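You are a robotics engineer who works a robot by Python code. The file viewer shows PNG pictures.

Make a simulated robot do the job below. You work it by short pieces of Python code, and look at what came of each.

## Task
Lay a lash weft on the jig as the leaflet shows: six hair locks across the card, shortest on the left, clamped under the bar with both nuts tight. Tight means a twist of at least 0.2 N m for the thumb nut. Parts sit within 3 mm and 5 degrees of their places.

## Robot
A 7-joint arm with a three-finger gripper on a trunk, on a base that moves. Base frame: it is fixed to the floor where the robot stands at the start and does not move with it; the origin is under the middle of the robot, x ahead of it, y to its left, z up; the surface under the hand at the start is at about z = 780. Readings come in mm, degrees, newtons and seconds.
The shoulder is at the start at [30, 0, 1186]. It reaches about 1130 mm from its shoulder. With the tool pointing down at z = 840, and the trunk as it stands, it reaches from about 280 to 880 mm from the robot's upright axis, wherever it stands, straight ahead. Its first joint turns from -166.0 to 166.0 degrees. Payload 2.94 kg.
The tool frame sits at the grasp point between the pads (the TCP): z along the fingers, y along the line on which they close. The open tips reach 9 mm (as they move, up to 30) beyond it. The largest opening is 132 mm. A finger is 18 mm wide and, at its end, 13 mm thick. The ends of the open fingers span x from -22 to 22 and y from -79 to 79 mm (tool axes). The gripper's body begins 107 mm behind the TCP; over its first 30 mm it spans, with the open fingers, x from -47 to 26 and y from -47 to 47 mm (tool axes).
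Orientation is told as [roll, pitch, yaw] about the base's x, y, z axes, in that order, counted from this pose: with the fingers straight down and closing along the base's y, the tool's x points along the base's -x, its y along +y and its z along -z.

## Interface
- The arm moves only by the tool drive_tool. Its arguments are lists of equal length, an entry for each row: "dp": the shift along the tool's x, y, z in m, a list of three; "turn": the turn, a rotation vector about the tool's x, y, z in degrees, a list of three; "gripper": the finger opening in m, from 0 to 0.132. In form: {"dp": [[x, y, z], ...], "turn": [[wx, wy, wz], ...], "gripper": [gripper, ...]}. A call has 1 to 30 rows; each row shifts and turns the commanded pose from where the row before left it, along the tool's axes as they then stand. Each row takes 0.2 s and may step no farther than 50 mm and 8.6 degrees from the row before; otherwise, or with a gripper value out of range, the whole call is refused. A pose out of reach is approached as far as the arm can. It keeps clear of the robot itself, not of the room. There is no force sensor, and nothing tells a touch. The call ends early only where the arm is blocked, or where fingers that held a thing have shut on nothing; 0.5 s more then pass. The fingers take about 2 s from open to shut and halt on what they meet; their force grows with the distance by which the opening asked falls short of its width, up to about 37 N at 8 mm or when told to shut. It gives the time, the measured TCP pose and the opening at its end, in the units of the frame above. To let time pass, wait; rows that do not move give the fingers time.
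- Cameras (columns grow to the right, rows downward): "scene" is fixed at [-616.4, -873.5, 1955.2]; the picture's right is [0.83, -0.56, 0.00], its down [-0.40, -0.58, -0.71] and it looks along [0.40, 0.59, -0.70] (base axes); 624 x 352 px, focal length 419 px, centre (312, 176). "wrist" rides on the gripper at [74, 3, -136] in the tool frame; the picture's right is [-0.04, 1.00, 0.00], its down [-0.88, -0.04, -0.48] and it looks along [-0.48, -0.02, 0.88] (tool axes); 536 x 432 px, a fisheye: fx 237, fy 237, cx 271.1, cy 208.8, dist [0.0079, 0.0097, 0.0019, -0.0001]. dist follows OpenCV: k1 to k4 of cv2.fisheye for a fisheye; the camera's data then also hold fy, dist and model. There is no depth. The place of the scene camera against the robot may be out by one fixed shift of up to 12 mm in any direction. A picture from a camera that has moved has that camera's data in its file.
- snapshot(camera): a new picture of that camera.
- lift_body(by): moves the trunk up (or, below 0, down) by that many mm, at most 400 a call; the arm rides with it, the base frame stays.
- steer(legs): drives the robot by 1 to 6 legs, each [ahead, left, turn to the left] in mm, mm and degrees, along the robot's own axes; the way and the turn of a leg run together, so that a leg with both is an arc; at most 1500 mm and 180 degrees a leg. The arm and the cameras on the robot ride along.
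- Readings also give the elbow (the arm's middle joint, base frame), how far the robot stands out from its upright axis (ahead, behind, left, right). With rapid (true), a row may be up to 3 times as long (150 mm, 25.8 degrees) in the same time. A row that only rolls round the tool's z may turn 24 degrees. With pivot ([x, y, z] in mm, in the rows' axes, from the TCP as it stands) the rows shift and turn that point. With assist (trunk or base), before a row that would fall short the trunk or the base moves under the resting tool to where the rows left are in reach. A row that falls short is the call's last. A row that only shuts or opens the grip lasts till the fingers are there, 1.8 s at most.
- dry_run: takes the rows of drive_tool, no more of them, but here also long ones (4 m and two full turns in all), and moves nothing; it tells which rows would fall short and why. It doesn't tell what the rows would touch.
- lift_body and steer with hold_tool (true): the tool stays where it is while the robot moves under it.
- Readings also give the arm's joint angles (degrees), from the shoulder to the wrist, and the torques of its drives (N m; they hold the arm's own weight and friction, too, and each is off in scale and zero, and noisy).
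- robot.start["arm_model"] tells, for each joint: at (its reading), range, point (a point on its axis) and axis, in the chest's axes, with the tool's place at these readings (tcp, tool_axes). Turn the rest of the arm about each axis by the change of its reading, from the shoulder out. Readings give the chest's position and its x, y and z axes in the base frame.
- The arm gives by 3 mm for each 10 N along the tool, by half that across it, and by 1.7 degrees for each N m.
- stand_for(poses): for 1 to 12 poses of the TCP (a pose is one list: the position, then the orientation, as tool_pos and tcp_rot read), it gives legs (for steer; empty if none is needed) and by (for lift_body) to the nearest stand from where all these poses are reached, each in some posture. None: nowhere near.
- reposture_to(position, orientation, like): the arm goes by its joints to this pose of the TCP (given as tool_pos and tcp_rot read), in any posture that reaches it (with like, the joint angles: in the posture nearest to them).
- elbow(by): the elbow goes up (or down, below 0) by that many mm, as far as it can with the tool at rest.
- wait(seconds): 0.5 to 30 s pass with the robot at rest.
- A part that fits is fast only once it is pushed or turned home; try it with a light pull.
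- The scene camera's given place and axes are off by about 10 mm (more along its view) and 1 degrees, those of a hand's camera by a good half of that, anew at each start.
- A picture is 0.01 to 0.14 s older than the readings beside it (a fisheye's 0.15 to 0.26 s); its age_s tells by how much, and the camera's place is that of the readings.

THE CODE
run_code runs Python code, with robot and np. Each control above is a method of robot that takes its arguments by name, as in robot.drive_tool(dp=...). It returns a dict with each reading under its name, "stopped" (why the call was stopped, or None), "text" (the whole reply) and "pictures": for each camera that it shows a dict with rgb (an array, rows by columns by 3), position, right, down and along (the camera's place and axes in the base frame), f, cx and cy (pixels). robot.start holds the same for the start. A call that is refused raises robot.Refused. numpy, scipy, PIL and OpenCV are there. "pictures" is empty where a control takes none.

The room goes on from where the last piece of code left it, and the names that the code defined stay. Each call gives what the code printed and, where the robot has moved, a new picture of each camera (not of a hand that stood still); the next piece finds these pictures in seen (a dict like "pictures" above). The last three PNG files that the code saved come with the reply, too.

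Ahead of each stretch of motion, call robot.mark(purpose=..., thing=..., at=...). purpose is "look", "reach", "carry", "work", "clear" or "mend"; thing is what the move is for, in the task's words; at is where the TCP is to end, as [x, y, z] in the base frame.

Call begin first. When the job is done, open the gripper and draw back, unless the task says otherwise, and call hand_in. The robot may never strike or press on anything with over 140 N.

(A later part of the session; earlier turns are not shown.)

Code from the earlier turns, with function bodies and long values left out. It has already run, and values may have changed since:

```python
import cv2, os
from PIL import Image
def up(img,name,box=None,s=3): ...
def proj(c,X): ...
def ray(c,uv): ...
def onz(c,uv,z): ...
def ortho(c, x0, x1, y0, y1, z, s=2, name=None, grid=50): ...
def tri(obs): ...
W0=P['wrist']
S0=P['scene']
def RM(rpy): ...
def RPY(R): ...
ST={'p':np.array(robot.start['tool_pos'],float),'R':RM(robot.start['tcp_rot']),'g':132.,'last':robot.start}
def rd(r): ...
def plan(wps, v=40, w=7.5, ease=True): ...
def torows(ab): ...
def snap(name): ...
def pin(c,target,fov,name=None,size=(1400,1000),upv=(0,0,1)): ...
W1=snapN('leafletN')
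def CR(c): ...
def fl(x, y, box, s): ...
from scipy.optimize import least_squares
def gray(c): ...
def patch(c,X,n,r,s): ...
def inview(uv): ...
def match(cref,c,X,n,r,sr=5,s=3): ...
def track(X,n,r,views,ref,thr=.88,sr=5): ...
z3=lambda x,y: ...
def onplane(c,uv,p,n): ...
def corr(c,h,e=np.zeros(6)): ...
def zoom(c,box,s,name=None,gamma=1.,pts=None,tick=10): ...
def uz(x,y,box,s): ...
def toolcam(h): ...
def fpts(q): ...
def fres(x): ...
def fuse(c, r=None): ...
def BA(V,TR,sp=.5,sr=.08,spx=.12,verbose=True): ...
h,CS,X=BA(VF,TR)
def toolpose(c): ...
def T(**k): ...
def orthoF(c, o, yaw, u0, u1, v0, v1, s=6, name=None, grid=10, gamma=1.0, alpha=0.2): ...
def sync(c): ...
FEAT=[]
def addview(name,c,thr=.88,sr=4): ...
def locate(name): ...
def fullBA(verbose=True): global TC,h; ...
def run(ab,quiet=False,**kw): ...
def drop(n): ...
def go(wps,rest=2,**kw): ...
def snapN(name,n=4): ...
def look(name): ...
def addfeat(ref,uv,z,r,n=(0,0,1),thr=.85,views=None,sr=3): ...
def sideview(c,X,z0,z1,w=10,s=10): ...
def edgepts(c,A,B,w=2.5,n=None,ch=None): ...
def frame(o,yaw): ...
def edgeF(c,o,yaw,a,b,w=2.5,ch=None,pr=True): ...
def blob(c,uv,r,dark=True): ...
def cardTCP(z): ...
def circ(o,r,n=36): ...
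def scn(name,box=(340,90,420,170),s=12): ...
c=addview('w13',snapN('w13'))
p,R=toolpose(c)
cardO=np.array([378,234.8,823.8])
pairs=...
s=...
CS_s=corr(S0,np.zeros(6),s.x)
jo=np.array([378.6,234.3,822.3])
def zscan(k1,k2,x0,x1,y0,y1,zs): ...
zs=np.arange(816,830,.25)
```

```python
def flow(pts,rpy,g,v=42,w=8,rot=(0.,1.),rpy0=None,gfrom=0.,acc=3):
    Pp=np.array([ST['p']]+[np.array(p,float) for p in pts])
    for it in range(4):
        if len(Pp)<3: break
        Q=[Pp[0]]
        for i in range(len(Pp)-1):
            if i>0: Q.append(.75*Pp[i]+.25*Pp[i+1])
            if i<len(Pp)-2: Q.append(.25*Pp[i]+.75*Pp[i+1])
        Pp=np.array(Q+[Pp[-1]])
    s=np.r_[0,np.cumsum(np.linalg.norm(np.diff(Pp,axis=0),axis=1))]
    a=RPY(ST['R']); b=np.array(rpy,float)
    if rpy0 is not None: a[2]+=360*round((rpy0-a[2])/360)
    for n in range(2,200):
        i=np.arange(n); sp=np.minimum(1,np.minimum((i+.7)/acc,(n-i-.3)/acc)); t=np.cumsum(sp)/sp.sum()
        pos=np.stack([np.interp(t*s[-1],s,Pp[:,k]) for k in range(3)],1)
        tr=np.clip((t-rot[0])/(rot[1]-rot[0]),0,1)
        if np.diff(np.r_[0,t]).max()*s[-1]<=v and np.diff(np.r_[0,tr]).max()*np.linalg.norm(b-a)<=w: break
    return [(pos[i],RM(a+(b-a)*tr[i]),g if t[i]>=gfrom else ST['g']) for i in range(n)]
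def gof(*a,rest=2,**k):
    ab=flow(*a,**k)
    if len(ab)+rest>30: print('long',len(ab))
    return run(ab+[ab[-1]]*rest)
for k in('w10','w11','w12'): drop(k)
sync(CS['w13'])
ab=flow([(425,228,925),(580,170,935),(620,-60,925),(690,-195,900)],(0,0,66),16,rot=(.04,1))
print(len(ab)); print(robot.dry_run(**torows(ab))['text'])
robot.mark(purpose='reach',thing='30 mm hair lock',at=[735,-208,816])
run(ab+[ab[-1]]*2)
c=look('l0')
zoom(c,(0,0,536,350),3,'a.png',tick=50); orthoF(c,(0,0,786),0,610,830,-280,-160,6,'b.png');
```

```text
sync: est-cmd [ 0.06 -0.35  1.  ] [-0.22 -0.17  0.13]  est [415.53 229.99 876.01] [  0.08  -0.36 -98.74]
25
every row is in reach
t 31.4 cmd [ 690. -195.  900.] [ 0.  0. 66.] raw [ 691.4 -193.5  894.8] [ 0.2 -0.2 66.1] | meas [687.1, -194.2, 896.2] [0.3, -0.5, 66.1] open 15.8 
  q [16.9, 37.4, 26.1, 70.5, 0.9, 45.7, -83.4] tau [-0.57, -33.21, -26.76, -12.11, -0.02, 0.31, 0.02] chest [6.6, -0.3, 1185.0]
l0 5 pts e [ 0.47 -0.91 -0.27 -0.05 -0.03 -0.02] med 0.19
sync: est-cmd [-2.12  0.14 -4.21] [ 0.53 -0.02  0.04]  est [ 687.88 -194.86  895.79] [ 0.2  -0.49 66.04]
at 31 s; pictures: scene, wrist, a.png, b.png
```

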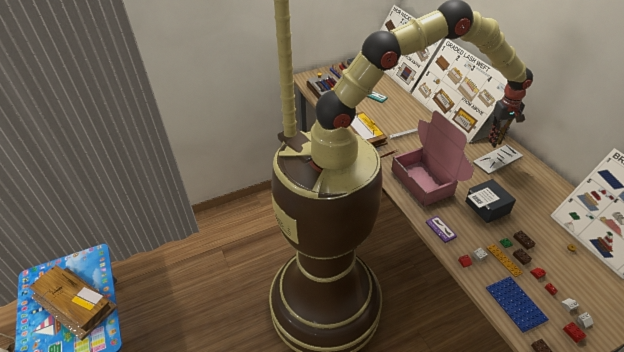

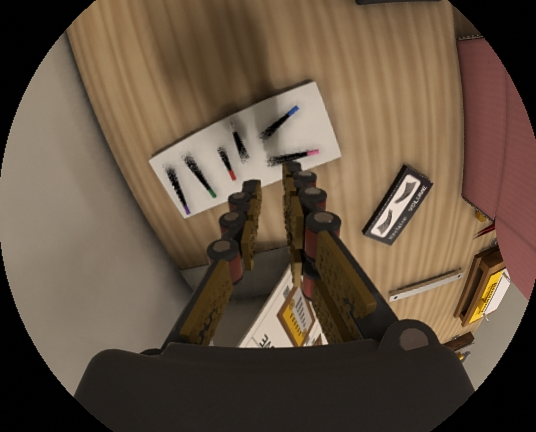

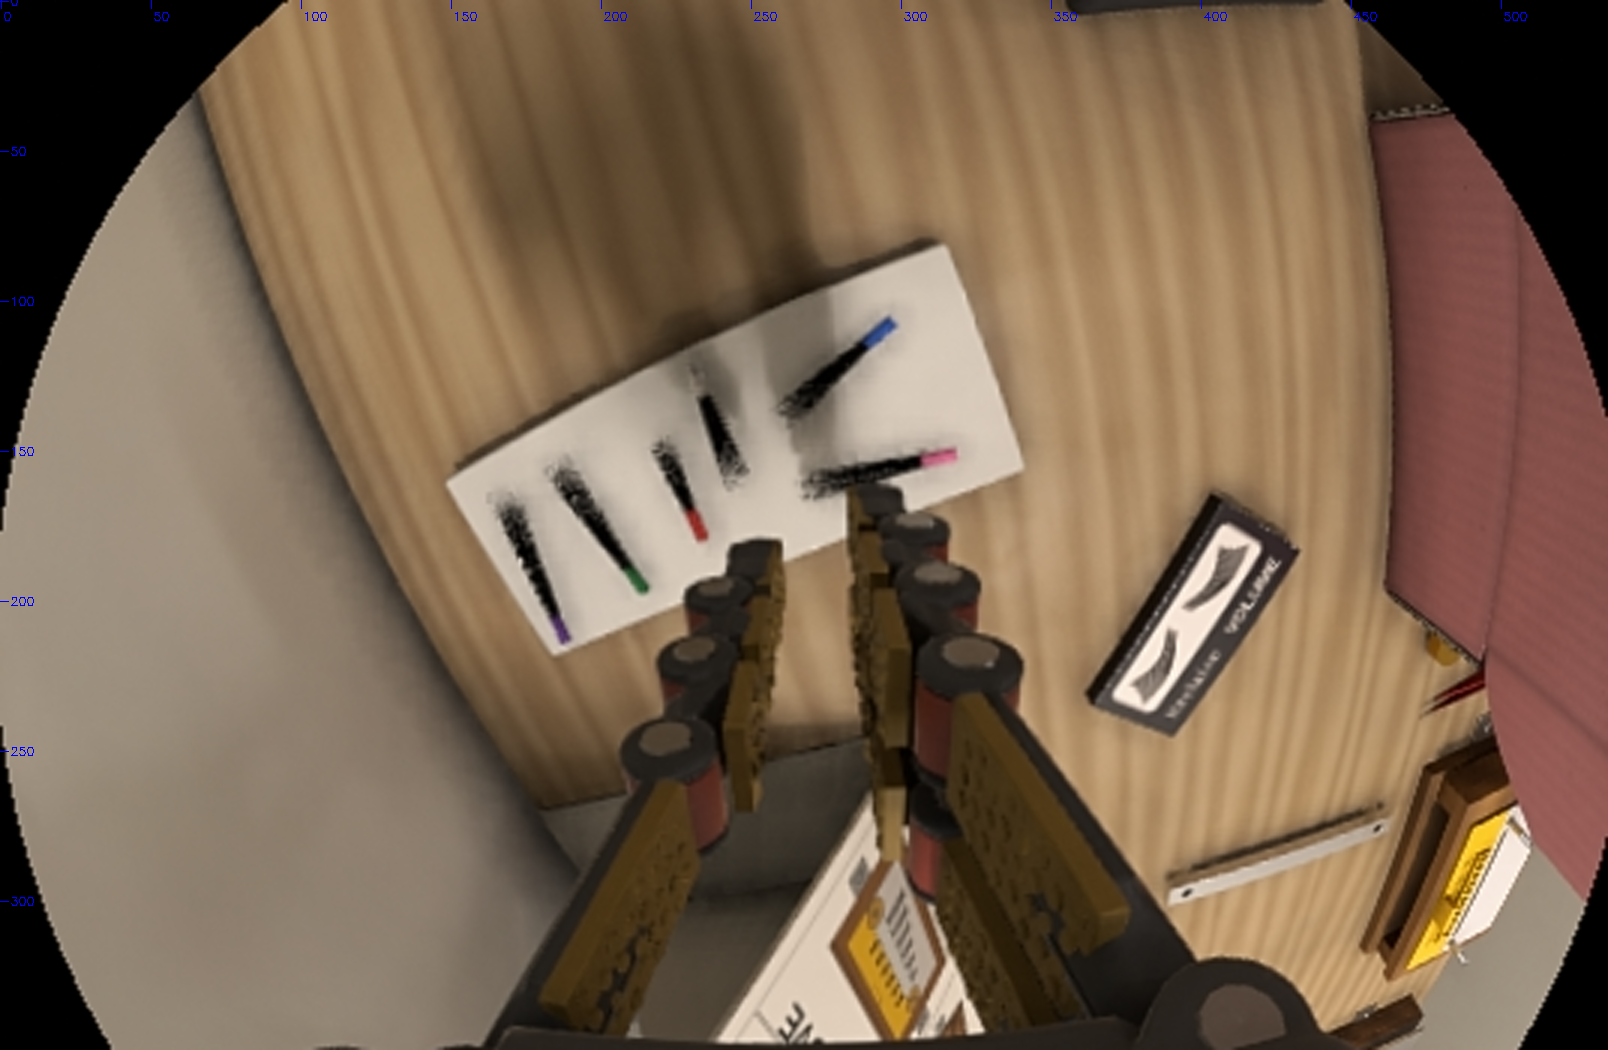

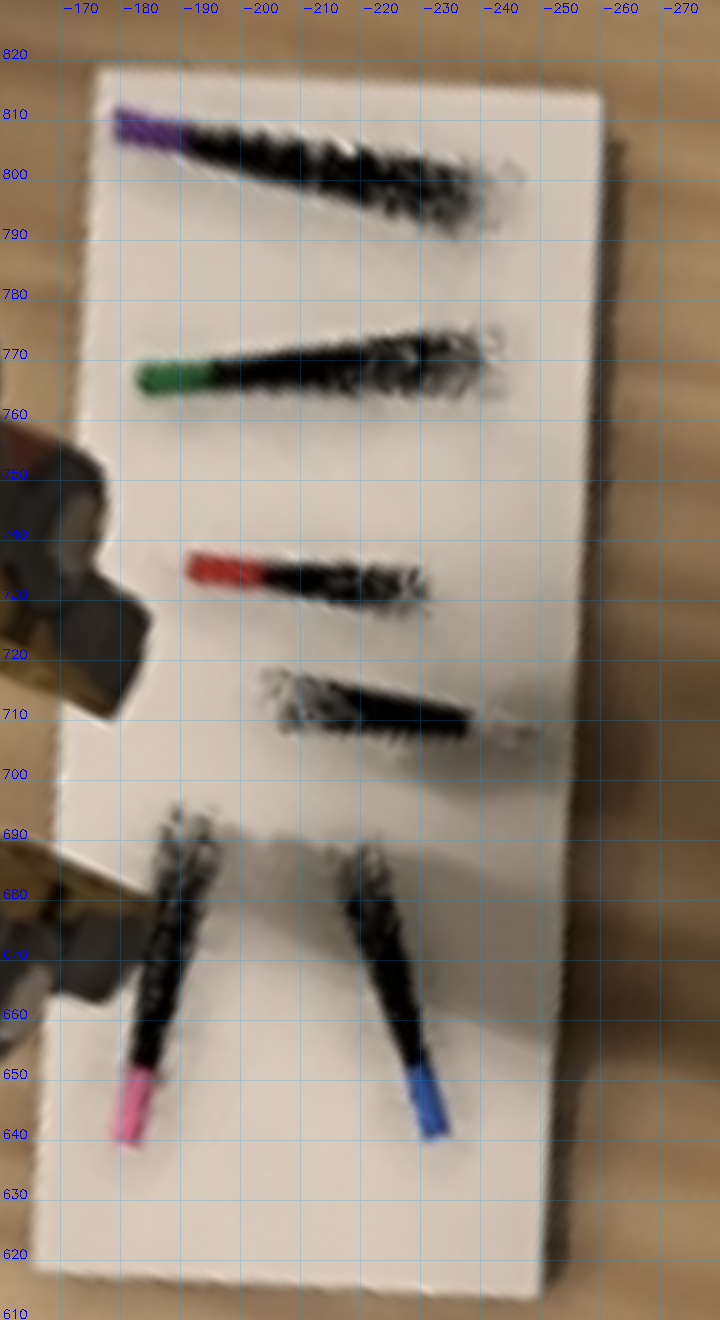

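```python
def addX(ref,X,r,views=None,thr=.85,sr=4,tag=None):
    n0=len(FEAT); addfeat(ref,proj(CS[ref],X),X[2],r,views=views,thr=thr,sr=sr)
    if len(FEAT)>n0: FEAT[-1]['tag']=tag
vs=['l0','w0','w1']
for x,y in[(818.5,-176.5),(814.5,-260),(613.7,-250),(618.5,-165.5)]:
    addX('l0',onz(c,proj(c,(x,y,786)),787.5),9,vs,.8)
for x,y in[(590.6,-58.4),(554.5,-91.6),(560,-55),(540,-75),(610,-50)]:
    addX('l0',np.array([x,y,789.4]),12,None,.8)
fullBA(False); c=CS['l0']
def sleeve(c,X,r=7):
    uv=proj(c,X); img=np.asarray(c.get('rgbf',c['rgb']),float); u0,v0=np.round(uv).astype(int)
    w=img[v0-r:v0+r+1,u0-r:u0+r+1]; bg=np.median(w.reshape(-1,3),0); bg/=np.linalg.norm(bg)
    s=np.linalg.norm(w-(w@bg)[...,None]*bg,axis=2); s=np.clip(s-.35*s.max(),0,None)
    vv,uu=np.mgrid[v0-r:v0+r+1,u0-r:u0+r+1]; return np.array([(s*uu).sum(),(s*vv).sum()])/s.sum()
for n,X in dict(red=(734,-199,790),green=(766,-191,790),blue=(646,-232,790),pink=(646,-184,790),purple=(806,-187,790)).items():
    print(n,end=' '); T(**{k:sleeve(CS[k],X,7 if k=='l0' else 5) for k in (vs if n!='purple' else vs[:2])})
for z in(786,788):
  for k in vs:
    print(z,k,[round(edgeF(CS[k],(716,-213,z),-3,a,b,pr=False)[0],2) for a,b in[((-95,-42.3),(60,-42.3)),((-95,42.3),(-65,42.3)),((-100,38),(-100,-38))]])
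```

```text
[ 814.8 -178.4  791.3] ['l0', 'w0'] 0.1
[ 811.  -260.6  790.7] ['l0', 'w0', 'w1'] 0.57
none
[ 619.  -166.3  788.3] ['l0', 'w0', 'w1'] 0.12
[590.4 -57.8 788.4] ['l0', 'w1', 'w3', 'w8', 'w9', 'w13'] 0.16
[554.1 -91.3 788.6] ['l0', 'w0', 'w1', 'w2', 'w3'] 0.23
[559.6 -54.6 788.7] ['l0', 'w0', 'w1', 'w2'] 0.13
[539.6 -74.6 788.8] ['l0', 'w1'] 0.04
[609.7 -49.3 788.2] ['l0', 'w0', 'w1', 'w3', 'w8', 'w9', 'w13'] 0.22
cost 305.7 med res 0.026 h [-0.3   0.47  4.14 -0.04 -0.06 -0.2 ] +- [0.15 0.19 0.38 0.04 0.04 0.05]
red [ 731.5 -199.7  793.3] [[0.2, -0.5], [0.2, 0.2], [0.0, 0.0]]
green [ 763.  -191.4  793.1] [[-0.0, -0.6], [0.4, -0.1], [-0.1, 0.2]]
blue [ 645.7 -231.9  796. ] [[0.3, 0.1], [-0.3, 0.4], [0.2, -0.3]]
pink [ 645.3 -184.3  793.1] [[-0.2, -0.0], [0.2, 0.0], [-0.1, -0.1]]
purple [ 806.1 -185.8  796.7] [[-1.0, 1.7], [-0.4, -0.9]]
786 l0 [np.float64(-42.59), np.float64(42.94), np.float64(-100.91)]
786 w0 [np.float64(-43.84), np.float64(41.35), np.float64(-99.27)]
786 w1 [np.float64(-46.14), np.float64(39.28), np.float64(-99.37)]
788 l0 [np.float64(-42.66), np.float64(42.18), np.float64(-100.55)]
788 w0 [np.float64(-43.15), np.float64(41.93), np.float64(-100.22)]
788 w1 [np.float64(-43.98), np.float64(40.92), np.float64(-100.15)]
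at 31 s; pictures: none, as the robot has not moved
```

```python
sync(CS['l0'])
gof([(722,-203,865),(732,-205.8,833)],(0,0,84.7),12,v=25,rest=3)
c=look('l1')
zoom(c,(150,60,400,260),6,'a.png'); orthoF(c,(0,0,792),0,690,780,-260,-170,12,'b.png');
```

```text
sync: est-cmd [-0.33  0.18  0.07] [ 0.05  0.04 -0.  ]  est [ 687.55 -194.68  895.85] [ 0.26 -0.52 66.04]
t 33.3 cmd [ 732.  -205.8  833. ] [ 0.   0.  84.7] raw [ 735.8 -205.   832. ] [ 0.   0.4 84.7] | meas [733.9, -206.5, 834.5] [-0.4, 0.4, 84.6] open 12.1 
  q [16.3, 49.1, 23.6, 60.3, -0.4, 46.3, -100.6] tau [-0.42, -36.36, -27.29, -12.01, -0.05, 0.31, 0.03] chest [7.6, -0.9, 1185.9]
l1 10 pts e [-1.13  0.58 -0.26  0.05  0.13  0.09] med 0.05
sync: est-cmd [1.06 0.42 1.37] [-0.39 -0.19 -0.04]  est [ 733.06 -205.38  834.37] [-0.22  0.37 84.66]
at 33 s; pictures: scene, wrist, a.png, b.png
```

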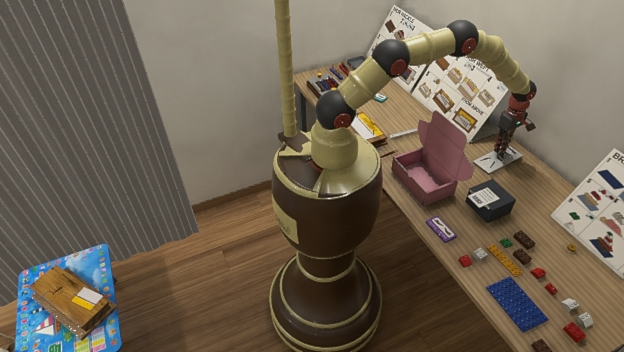

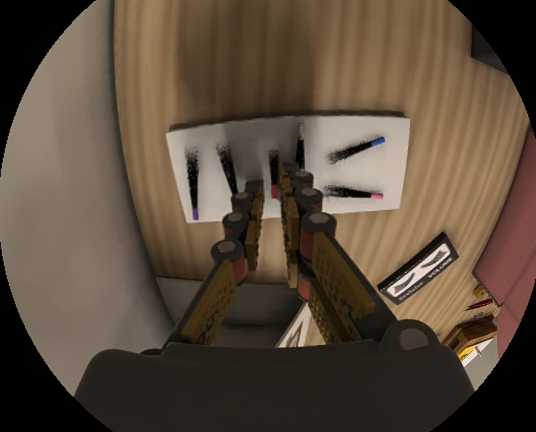

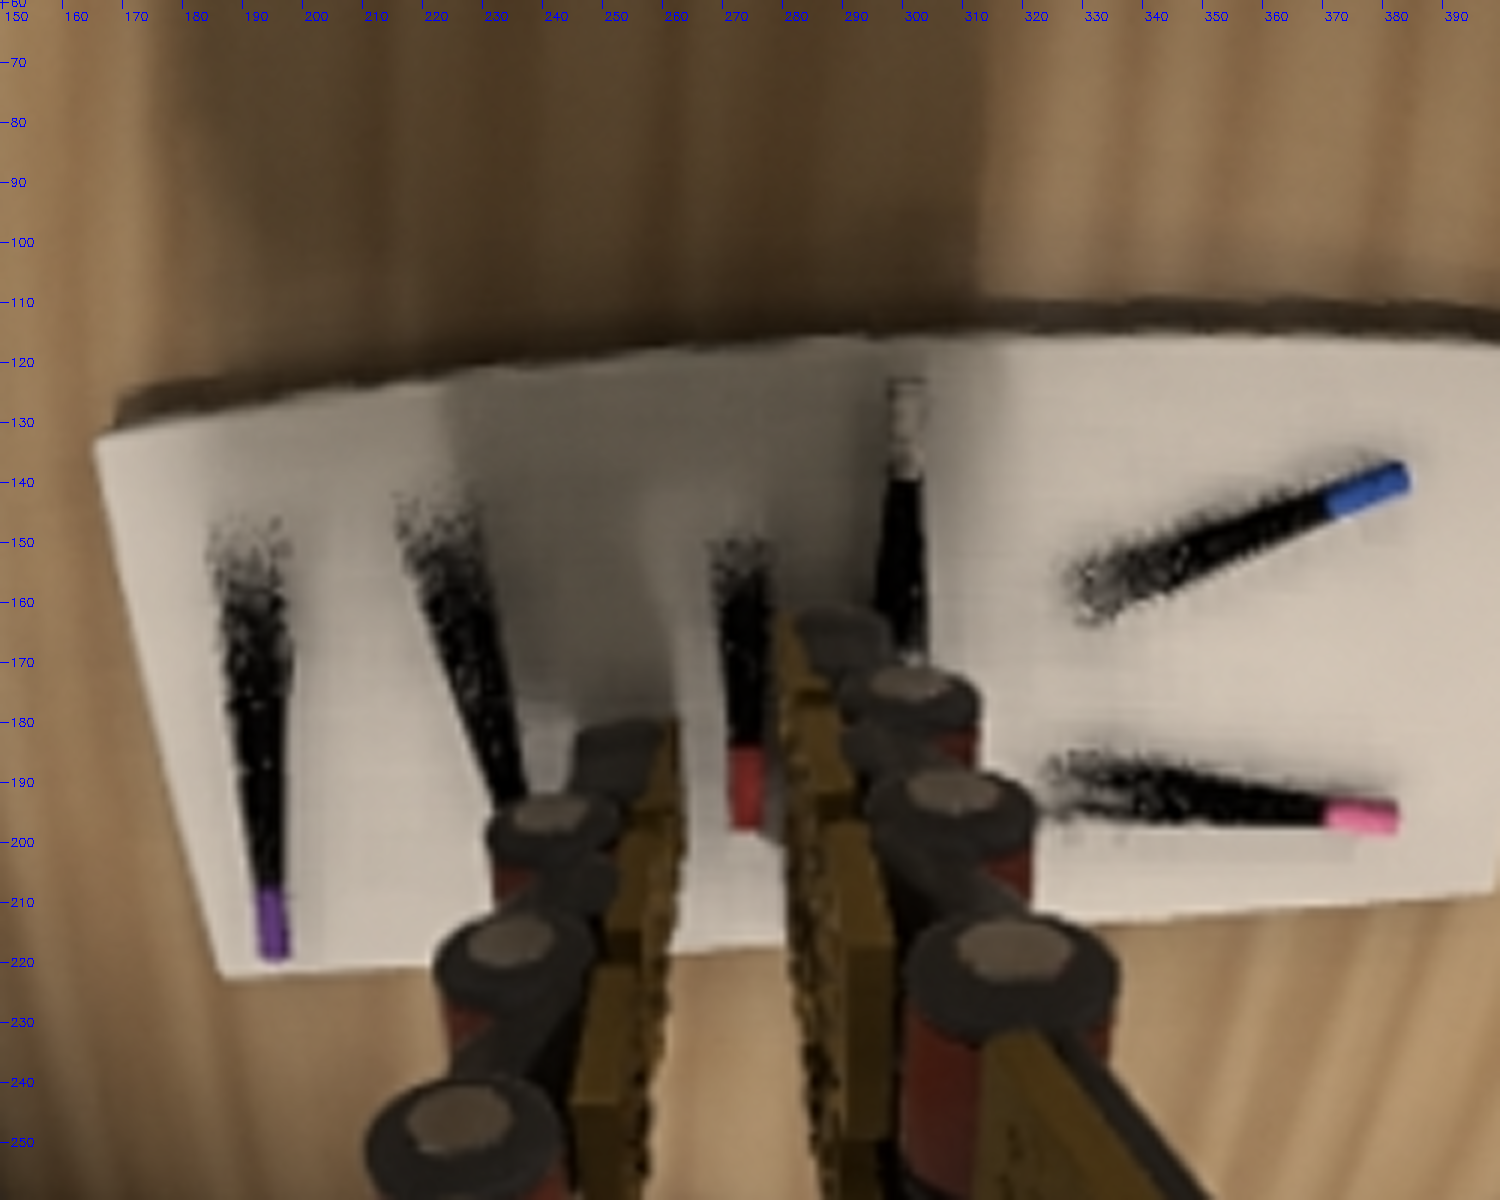

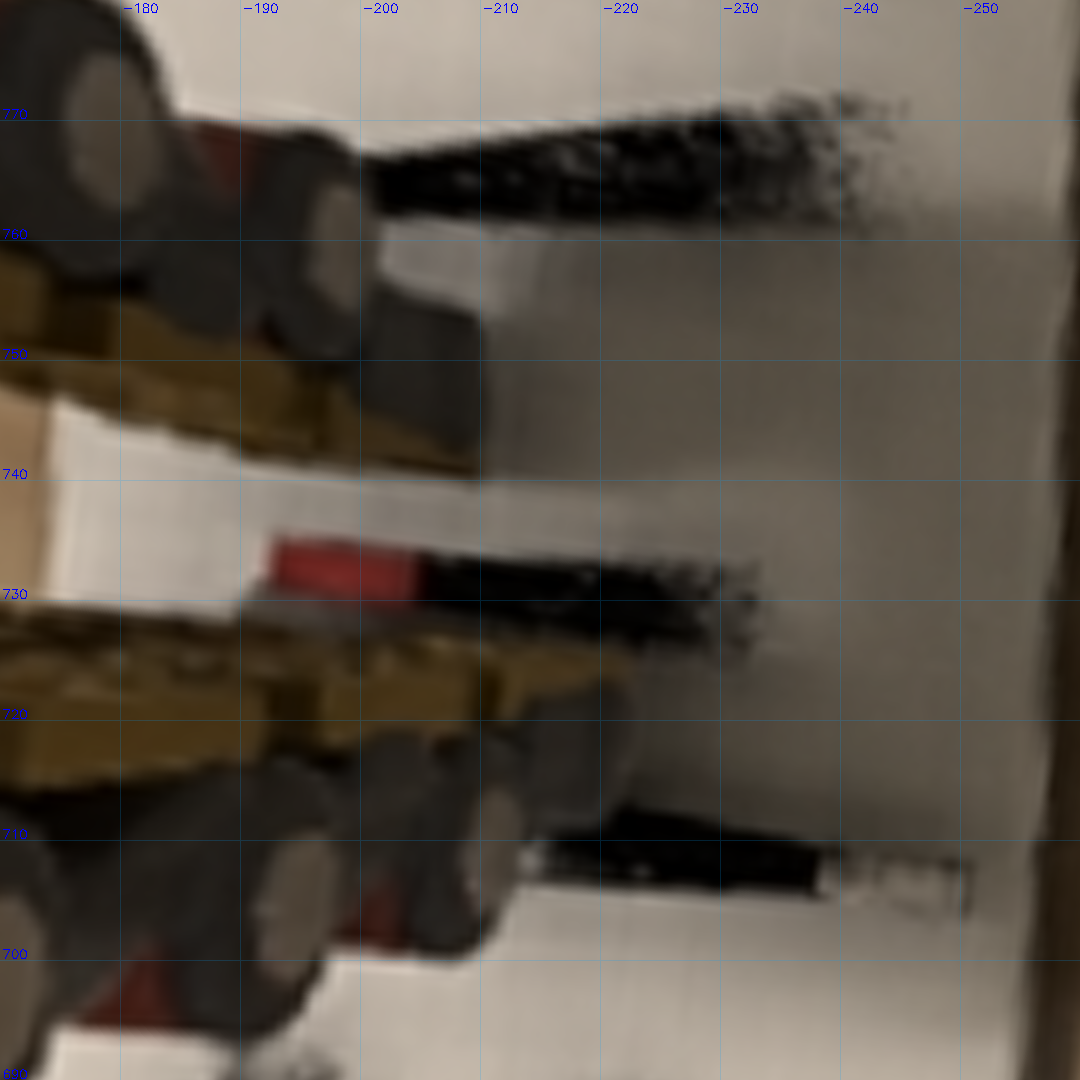

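```python
for x,y in[(614,-250),(815.5,-177.5),(811.5,-260.3)]: addX('l1',np.array([x,y,789.6]),8,['l0','l1'],.8)
fullBA(False)
for z in(789,790):
  for k in ['l0','l1','w0','w1']:
    print(z,k,np.round([edgeF(CS[k],(716,-213,z),-3,a,b,pr=False,w=1.5)[0] for a,b in[((-95,-42.3),(-40,-42.3)),((-95,42.3),(-65,42.3)),((-100,38),(-100,-38)),((98,38),(98,-38))]],2))
# rails' top in card frame
for k,o,yw in(('w4',(619.2,273.6,784),1.0),('w5',(637.15,277.9,784),2.2),('w7',(635.7,277.9,784),2.2),('w13',(378,234.8,828.4),-9.1)):
    print(k,frame(o,yw)[1](CS[k]['position']).round(1))
Image.fromarray(np.vstack([orthoF(CS[k],o,yw,-5,36,-30,76,12,gamma=1.5,grid=5) for k,o,yw in(('w4',(619.2,273.6,784),1.0),('w7',(635.7,277.9,784),2.2),('w13',(378,234.8,828.4),-9.1))])).save('a.png')
```

```text
[ 613.4 -249.9  788.6] ['l1', 'l0'] 0.06
[ 815.3 -177.7  790. ] ['l1', 'l0'] 0.03
[ 813.2 -260.   786.2] ['l1', 'l0'] 0.01
cost 315.0 med res 0.026 h [-0.38  0.42  4.18 -0.06 -0.02 -0.25] +- [0.14 0.19 0.38 0.04 0.04 0.05]
789 l0 [-42.93  41.52 -99.81  99.12]
789 l1 [-42.8   41.37 -99.74  99.11]
789 w0 [ -42.7    41.52 -100.08   99.23]
789 w1 [-42.93  41.6  -99.86  95.98]
790 l0 [-42.96  41.13 -99.62  98.46]
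790 l1 [-42.9   40.82 -99.12  98.62]
790 w0 [ -42.34   41.74 -100.56   98.26]
790 w1 [ -41.84   42.48 -100.33   95.03]
w4 [-34.7  58.8 187.3]
w5 [ 25.5  67.7 181.7]
w7 [ 40.9  73.4 166.7]
w13 [ 40.2  73.8 179.9]
at 33 s; pictures: a.png
```

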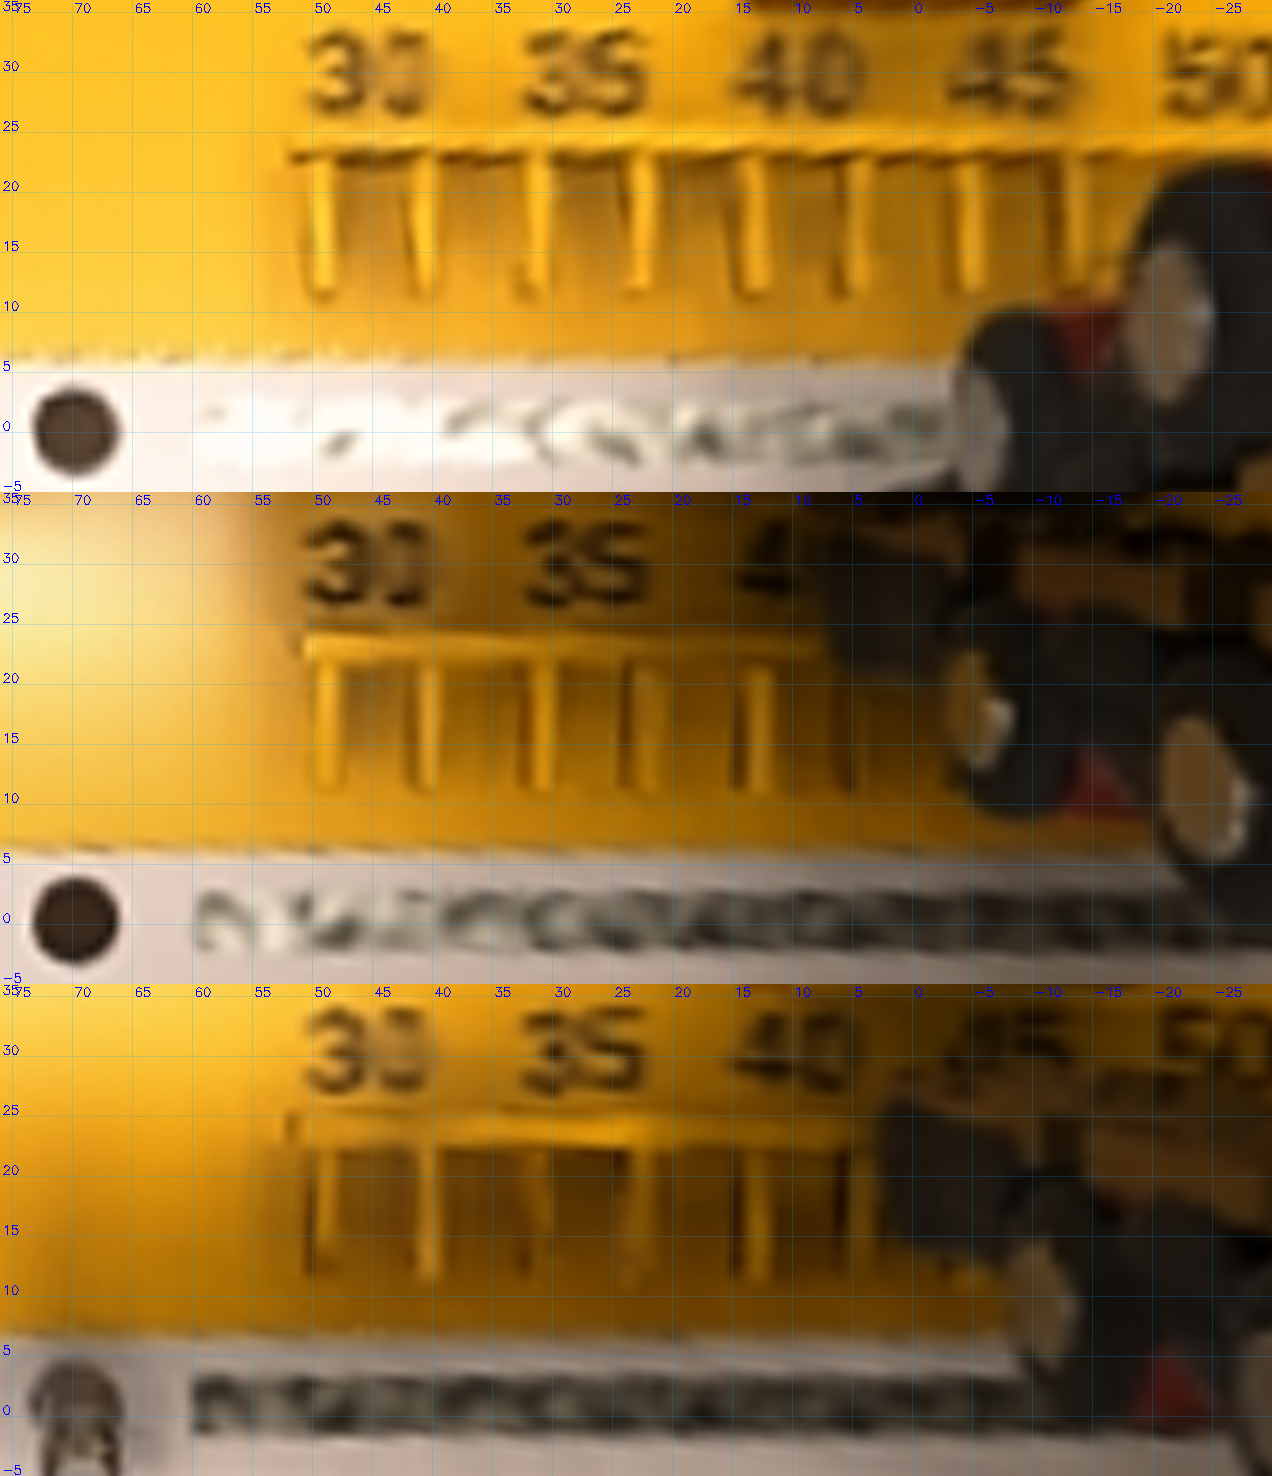

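```python
sync(CS['l1']); c=CS['l1']
cardO=np.array([378.97,235.15,828.4]); cardYaw=-9.1; ZT=788.9
Xr=onz(c,sleeve(c,(732.5,-198.7,792),10),ZT+2.4); print(Xr)
def ev(yaw): return np.array([np.cos(np.radians(yaw)),np.sin(np.radians(yaw)),0])
tp=Xr-6.5*ev(84.7); tp[2]=818.4
go([(tp+[0.3,0,3],(0,0,84.7),12,5),(tp,None,12,2)])
c=look('l2')
zoom(c,(220,130,330,240),10,'a.png',.7);
```

```text
sync: est-cmd [ 0.54 -0.32  0.06] [-0.01 -0.04 -0.02]  est [ 733.6  -205.7   834.43] [-0.26  0.37 84.64]
[ 737.56237187 -197.17456559  791.3       ]
t 34.8 cmd [ 737.  -203.6  818.4] [ 0.   0.  84.7] raw [ 739.1 -202.9  815.9] [ 0.3  0.  84.8] | meas [737.4, -204.2, 823.7] [0.3, 0.5, 84.5] open 12.1 
  q [16.0, 51.3, 22.9, 58.5, -0.7, 47.3, -100.0] tau [-1.48, -31.31, -23.65, -10.76, 0.12, -0.69, -0.04] chest [6.1, -0.2, 1184.6]
l2 13 pts e [-0.24 -0.07  0.48  0.03  0.01  0.  ] med 0.05
sync: est-cmd [ 0.11 -0.38  5.93] [-0.48  0.4  -0.21]  est [ 737.07 -204.02  824.33] [ 0.36  0.51 84.49]
at 35 s; pictures: scene, wrist, a.png
```

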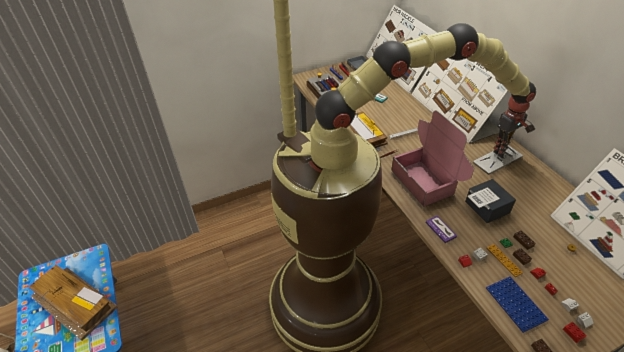

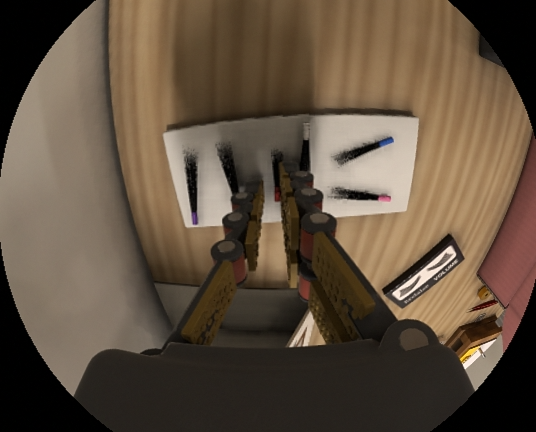

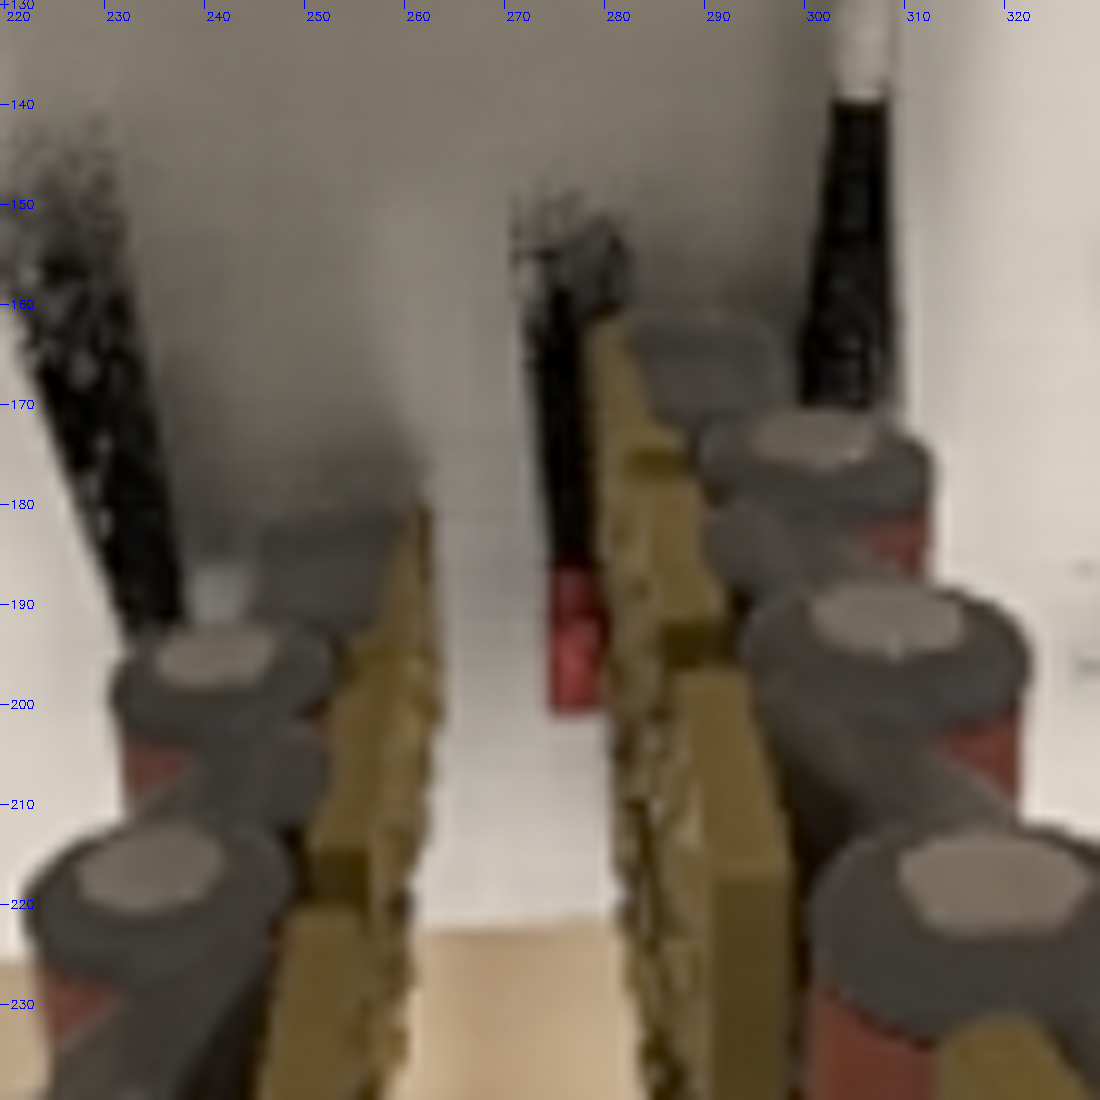

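```python
print(onz(CS['l2'],np.array([277.3,194.]),793),onz(CS['l1'],np.array([273.6,190.8]),792))
ST['p']=np.array([737.0,-203.8,818.4]); ST['R']=RM((0,0,84.7))
tp=np.array([732.5,-205.4,819.0])
robot.mark(purpose='mend',thing='30 mm hair lock',at=tp.tolist())
go([((737,-203.8,828),None,12,5),((732.5,-205.4,828),None,12,2.5),((732.5,-205.4,826.5),None,12,2.5)])
c=look('l3')
print(onz(c,np.array([271.3,193.]),792))
zoom(c,(220,130,330,240),10,'a.png',.7); orthoF(c,(0,0,792),0,700,760,-250,-180,12,'b.png',gamma=.7);
```

```text
[ 733.21912503 -199.33726885  793.        ] [ 733.13311087 -199.14827164  792.        ]
t 36.3 cmd [ 732.5 -205.4  826.5] [ 0.   0.  84.7] raw [ 734.7 -204.5  824.1] [ 0.3  0.  84.8] | meas [732.5, -206.1, 828.0] [0.2, 0.1, 84.7] open 12.1 
  q [16.3, 49.9, 23.5, 59.8, -0.1, 46.6, -100.8] tau [-0.74, -37.07, -26.76, -11.44, -0.1, 0.2, 0.02] chest [7.3, -0.9, 1185.8]
l3 16 pts e [-0.18 -0.09  0.24 -0.    0.01 -0.06] med 0.12
sync: est-cmd [ 0.5  -0.33  1.43] [-0.11  0.24 -0.15]  est [ 733.   -205.73  827.93] [ 0.23  0.13 84.55]
[ 733.9234758  -200.19897719  792.        ]
at 36 s; pictures: scene, wrist, a.png, b.png
```

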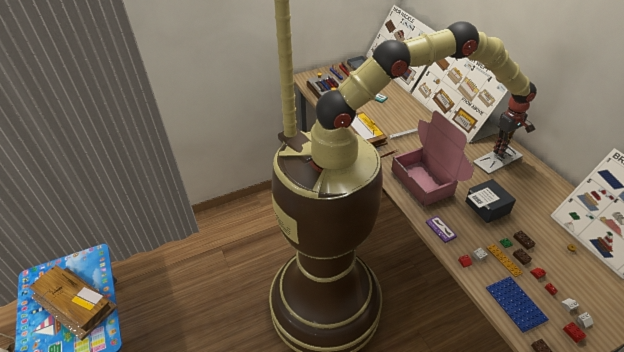

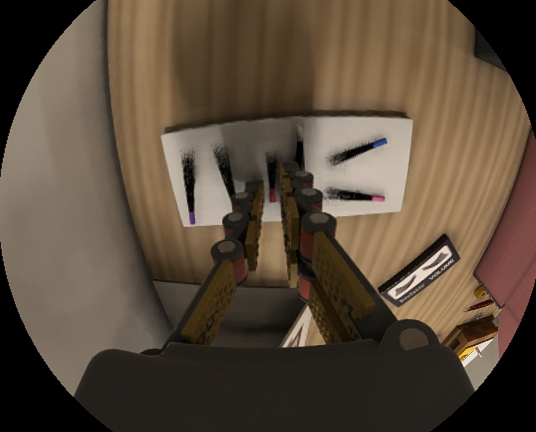

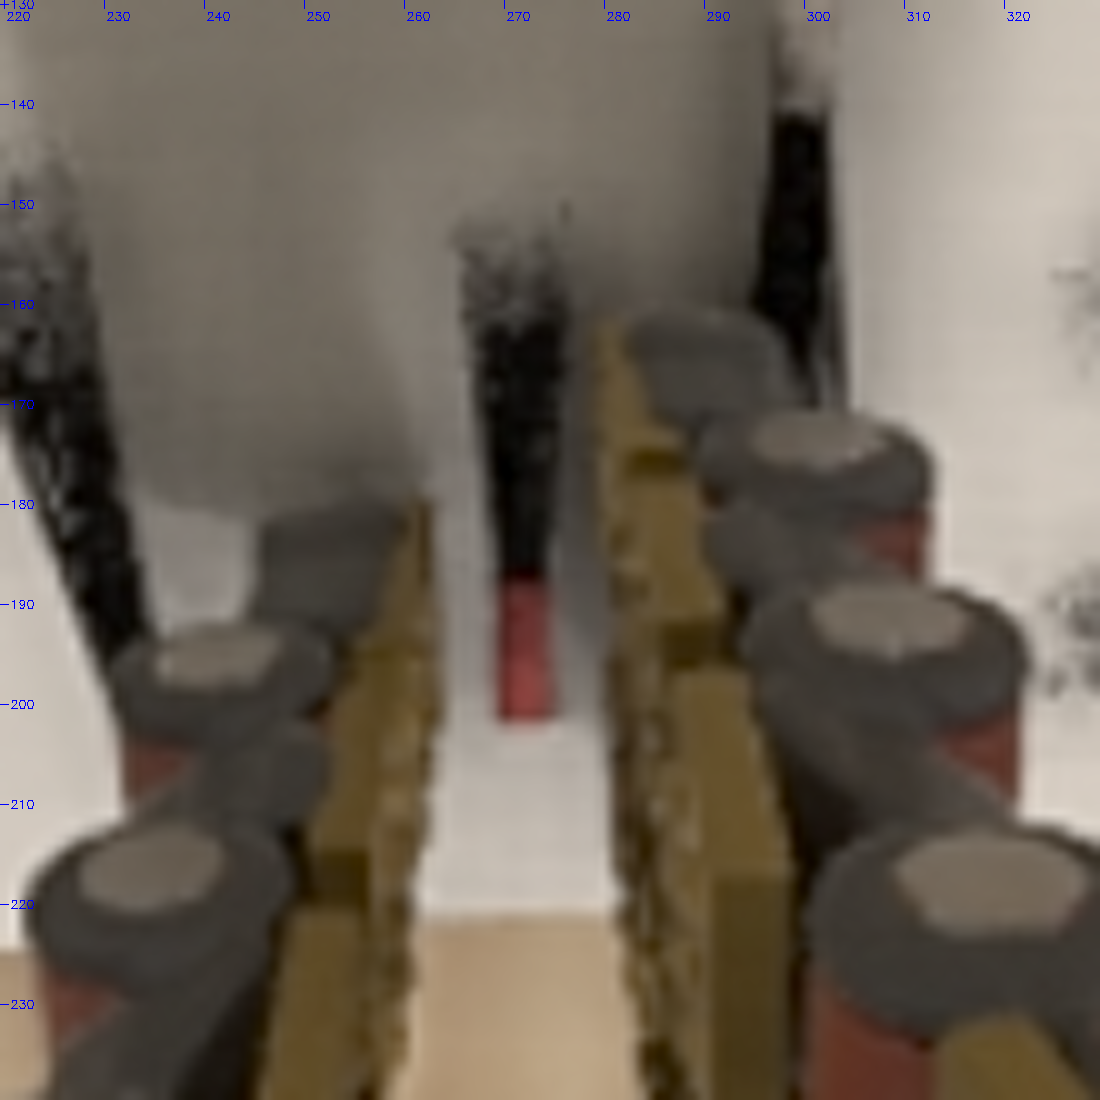

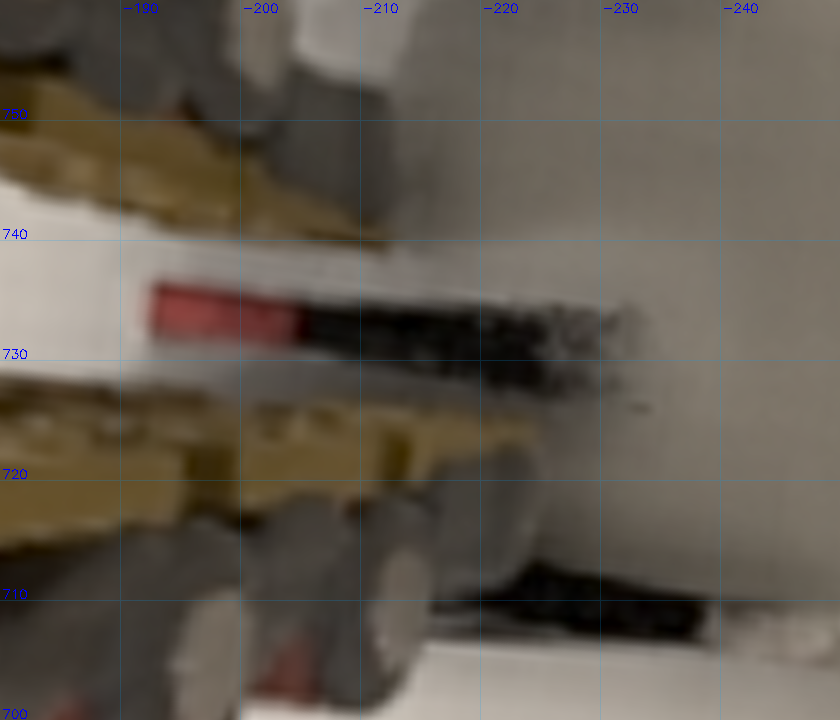

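```python
Image.fromarray(np.hstack([orthoF(CS[k],(0,0,789),0,630,700,-240,-175,12,gamma=.8,grid=5) for k in('l3','l0')])).save('a.png')
Image.fromarray(np.hstack([orthoF(CS[k],(0,0,789),0,785,825,-240,-175,12,gamma=.8,grid=5) for k in('l3','l0')])).save('b.png')
print(CS['l3']['position'],CS['l0']['position'])
```

```text
[ 724.03979332 -276.6596577   960.92670439] [ 656.27435448 -260.73490031 1028.27533033]
at 36 s; pictures: a.png, b.png
```

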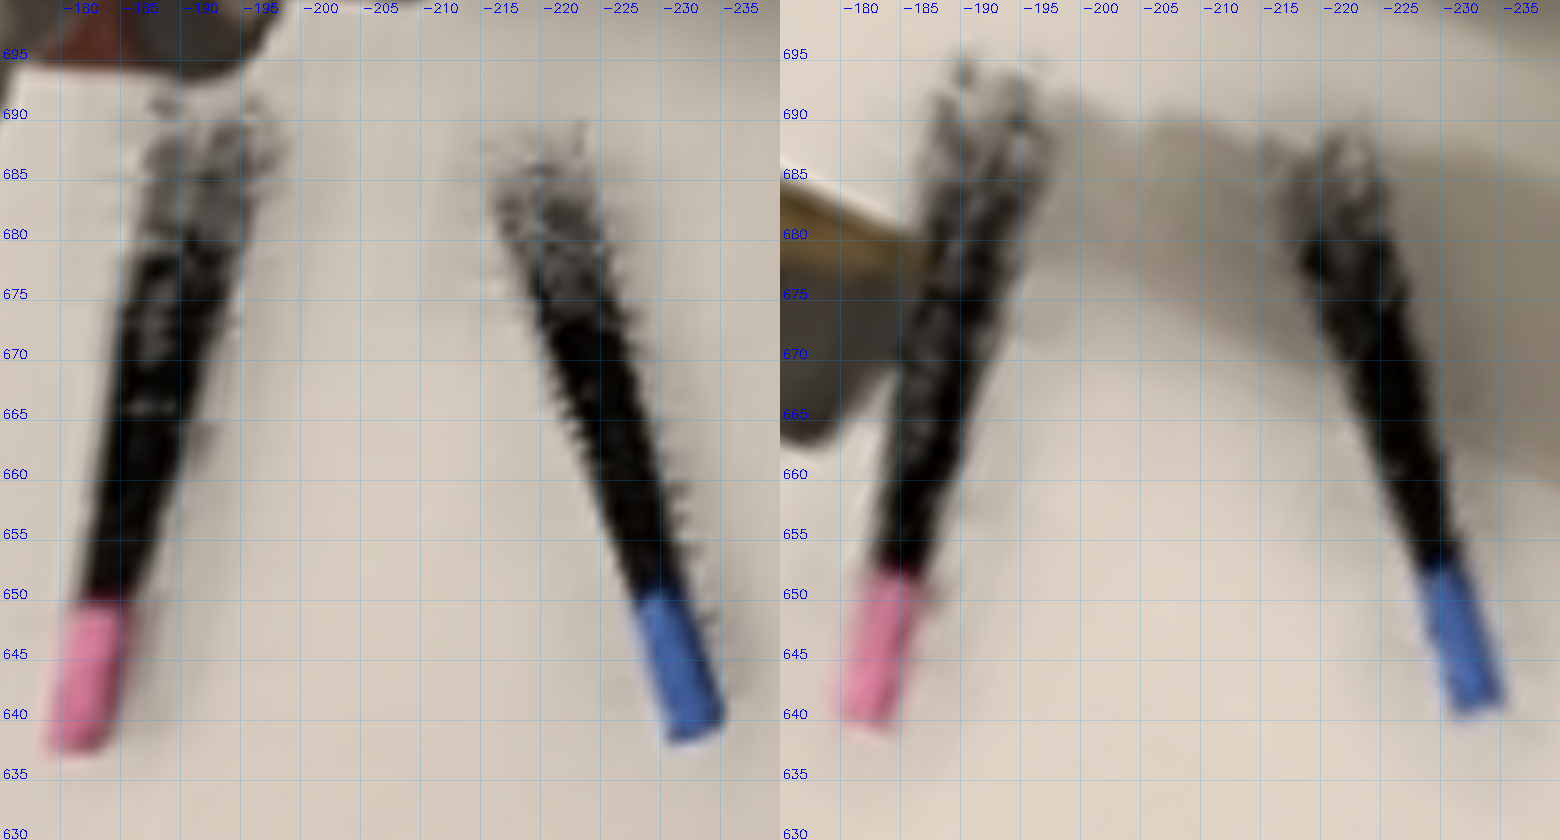

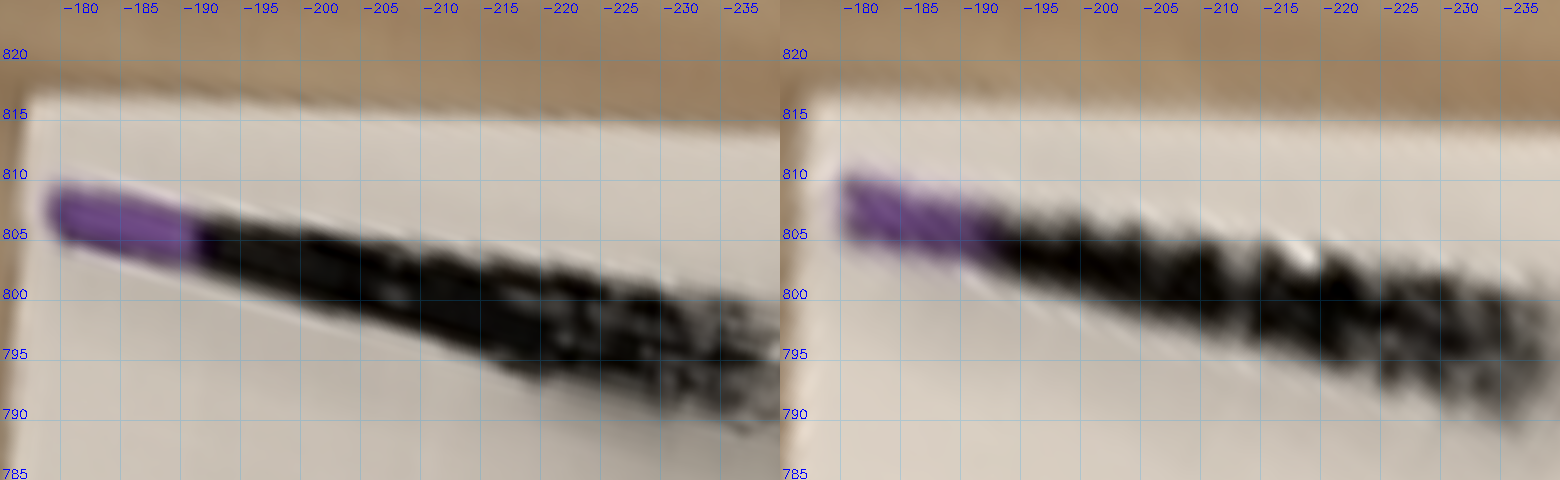

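```python
tp=np.array([733.1,-205.8,819.6])
go([(tp+[0,0,2],(0,0,84.7),12,3.2),(tp,None,12,2)])
c=look('l4')
zoom(c,(220,130,330,240),7,'a.png',.7)
if abs(ST['p'][2]-819.6)<1 and abs(ST['p'][0]-733)<1.2:
    go([(ST['p'],None,0)]); c=look('l5'); zoom(c,(220,130,330,240),7,'b.png',.7)
```

```text
t 37.5 cmd [ 733.1 -205.8  819.6] [ 0.   0.  84.7] raw [ 734.8 -204.6  815.7] [ 0.  -0.1 84.9] | meas [733.2, -205.5, 821.6] [0.0, -0.1, 85.2] open 12.1 
  q [16.4, 50.6, 23.5, 59.4, 0.2, 46.2, -101.6] tau [-1.62, -32.73, -23.6, -10.14, 0.12, -0.21, 0.04] chest [6.1, 0.4, 1185.7]
l4 13 pts e [ 0.2  -0.49  0.79  0.02  0.02 -0.12] med 0.09
sync: est-cmd [0.12 0.04 2.7 ] [0.1  0.05 0.33]  est [ 733.22 -205.76  822.3 ] [ 0.06 -0.09 85.03]
at 38 s; pictures: scene, wrist, a.png
```

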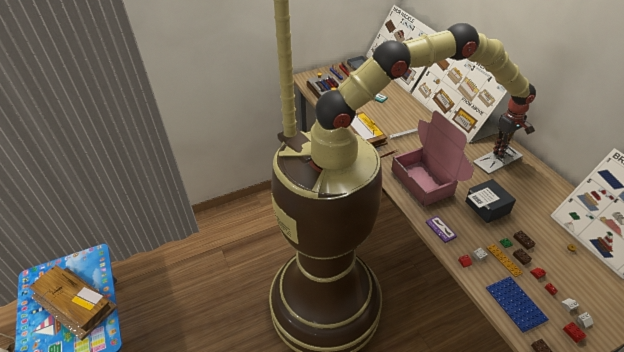

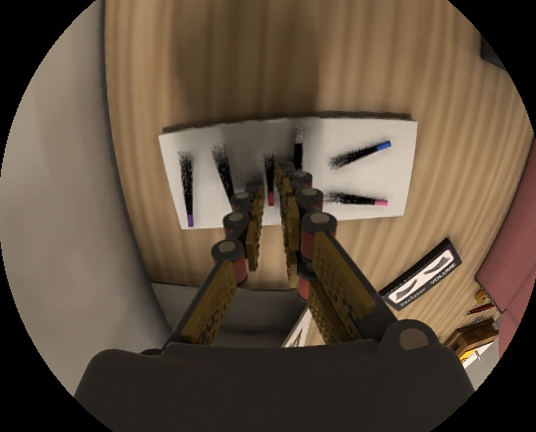

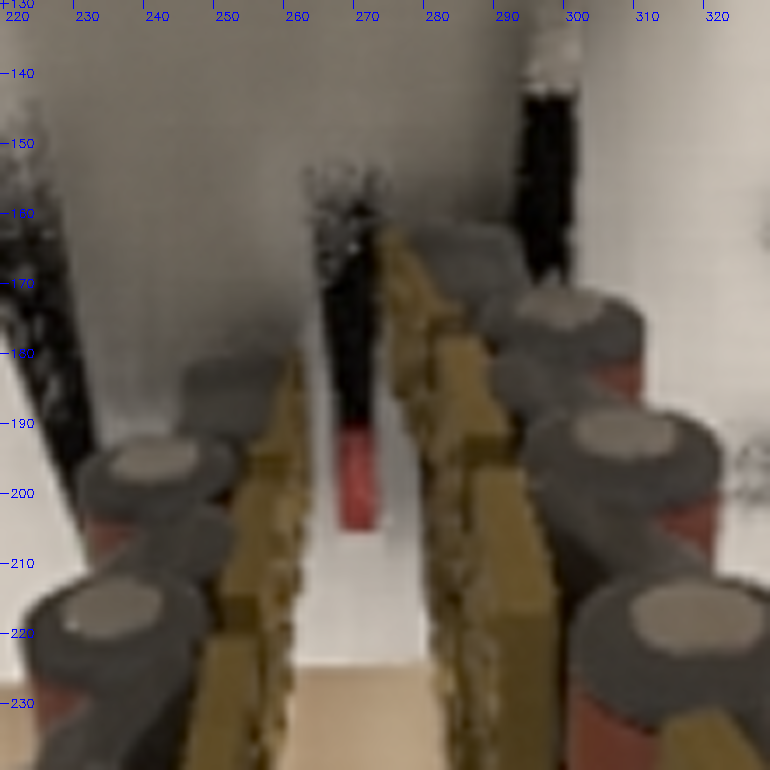

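```python
def footprint(im,T_,p,yaw,g,col=(255,0,0)):
    R=RM((0,0,yaw))
    for x0,x1,s_ in[(-9,9,-1),(4,22,1),(-22,-4,1)]:
        q=[np.array(p)+R@[x,s_*y,0] for x,y in[(x0,g/2),(x1,g/2),(x1,g/2+13),(x0,g/2+13)]]
        cv2.polylines(im,[np.array([T_(a) for a in q],np.int32)],True,col,1)
o=[]
for k in('l0','l4'):
    im=orthoF(CS[k],(0,0,792),0,695,760,-255,-180,10,gamma=.7,grid=5)
    footprint(im,lambda a:((-180-a[1])*10,(760-a[0])*10),ST['p'],85,12); o.append(im)
Image.fromarray(np.hstack(o)).save('a.png')
```

```text
at 38 s; pictures: a.png
```

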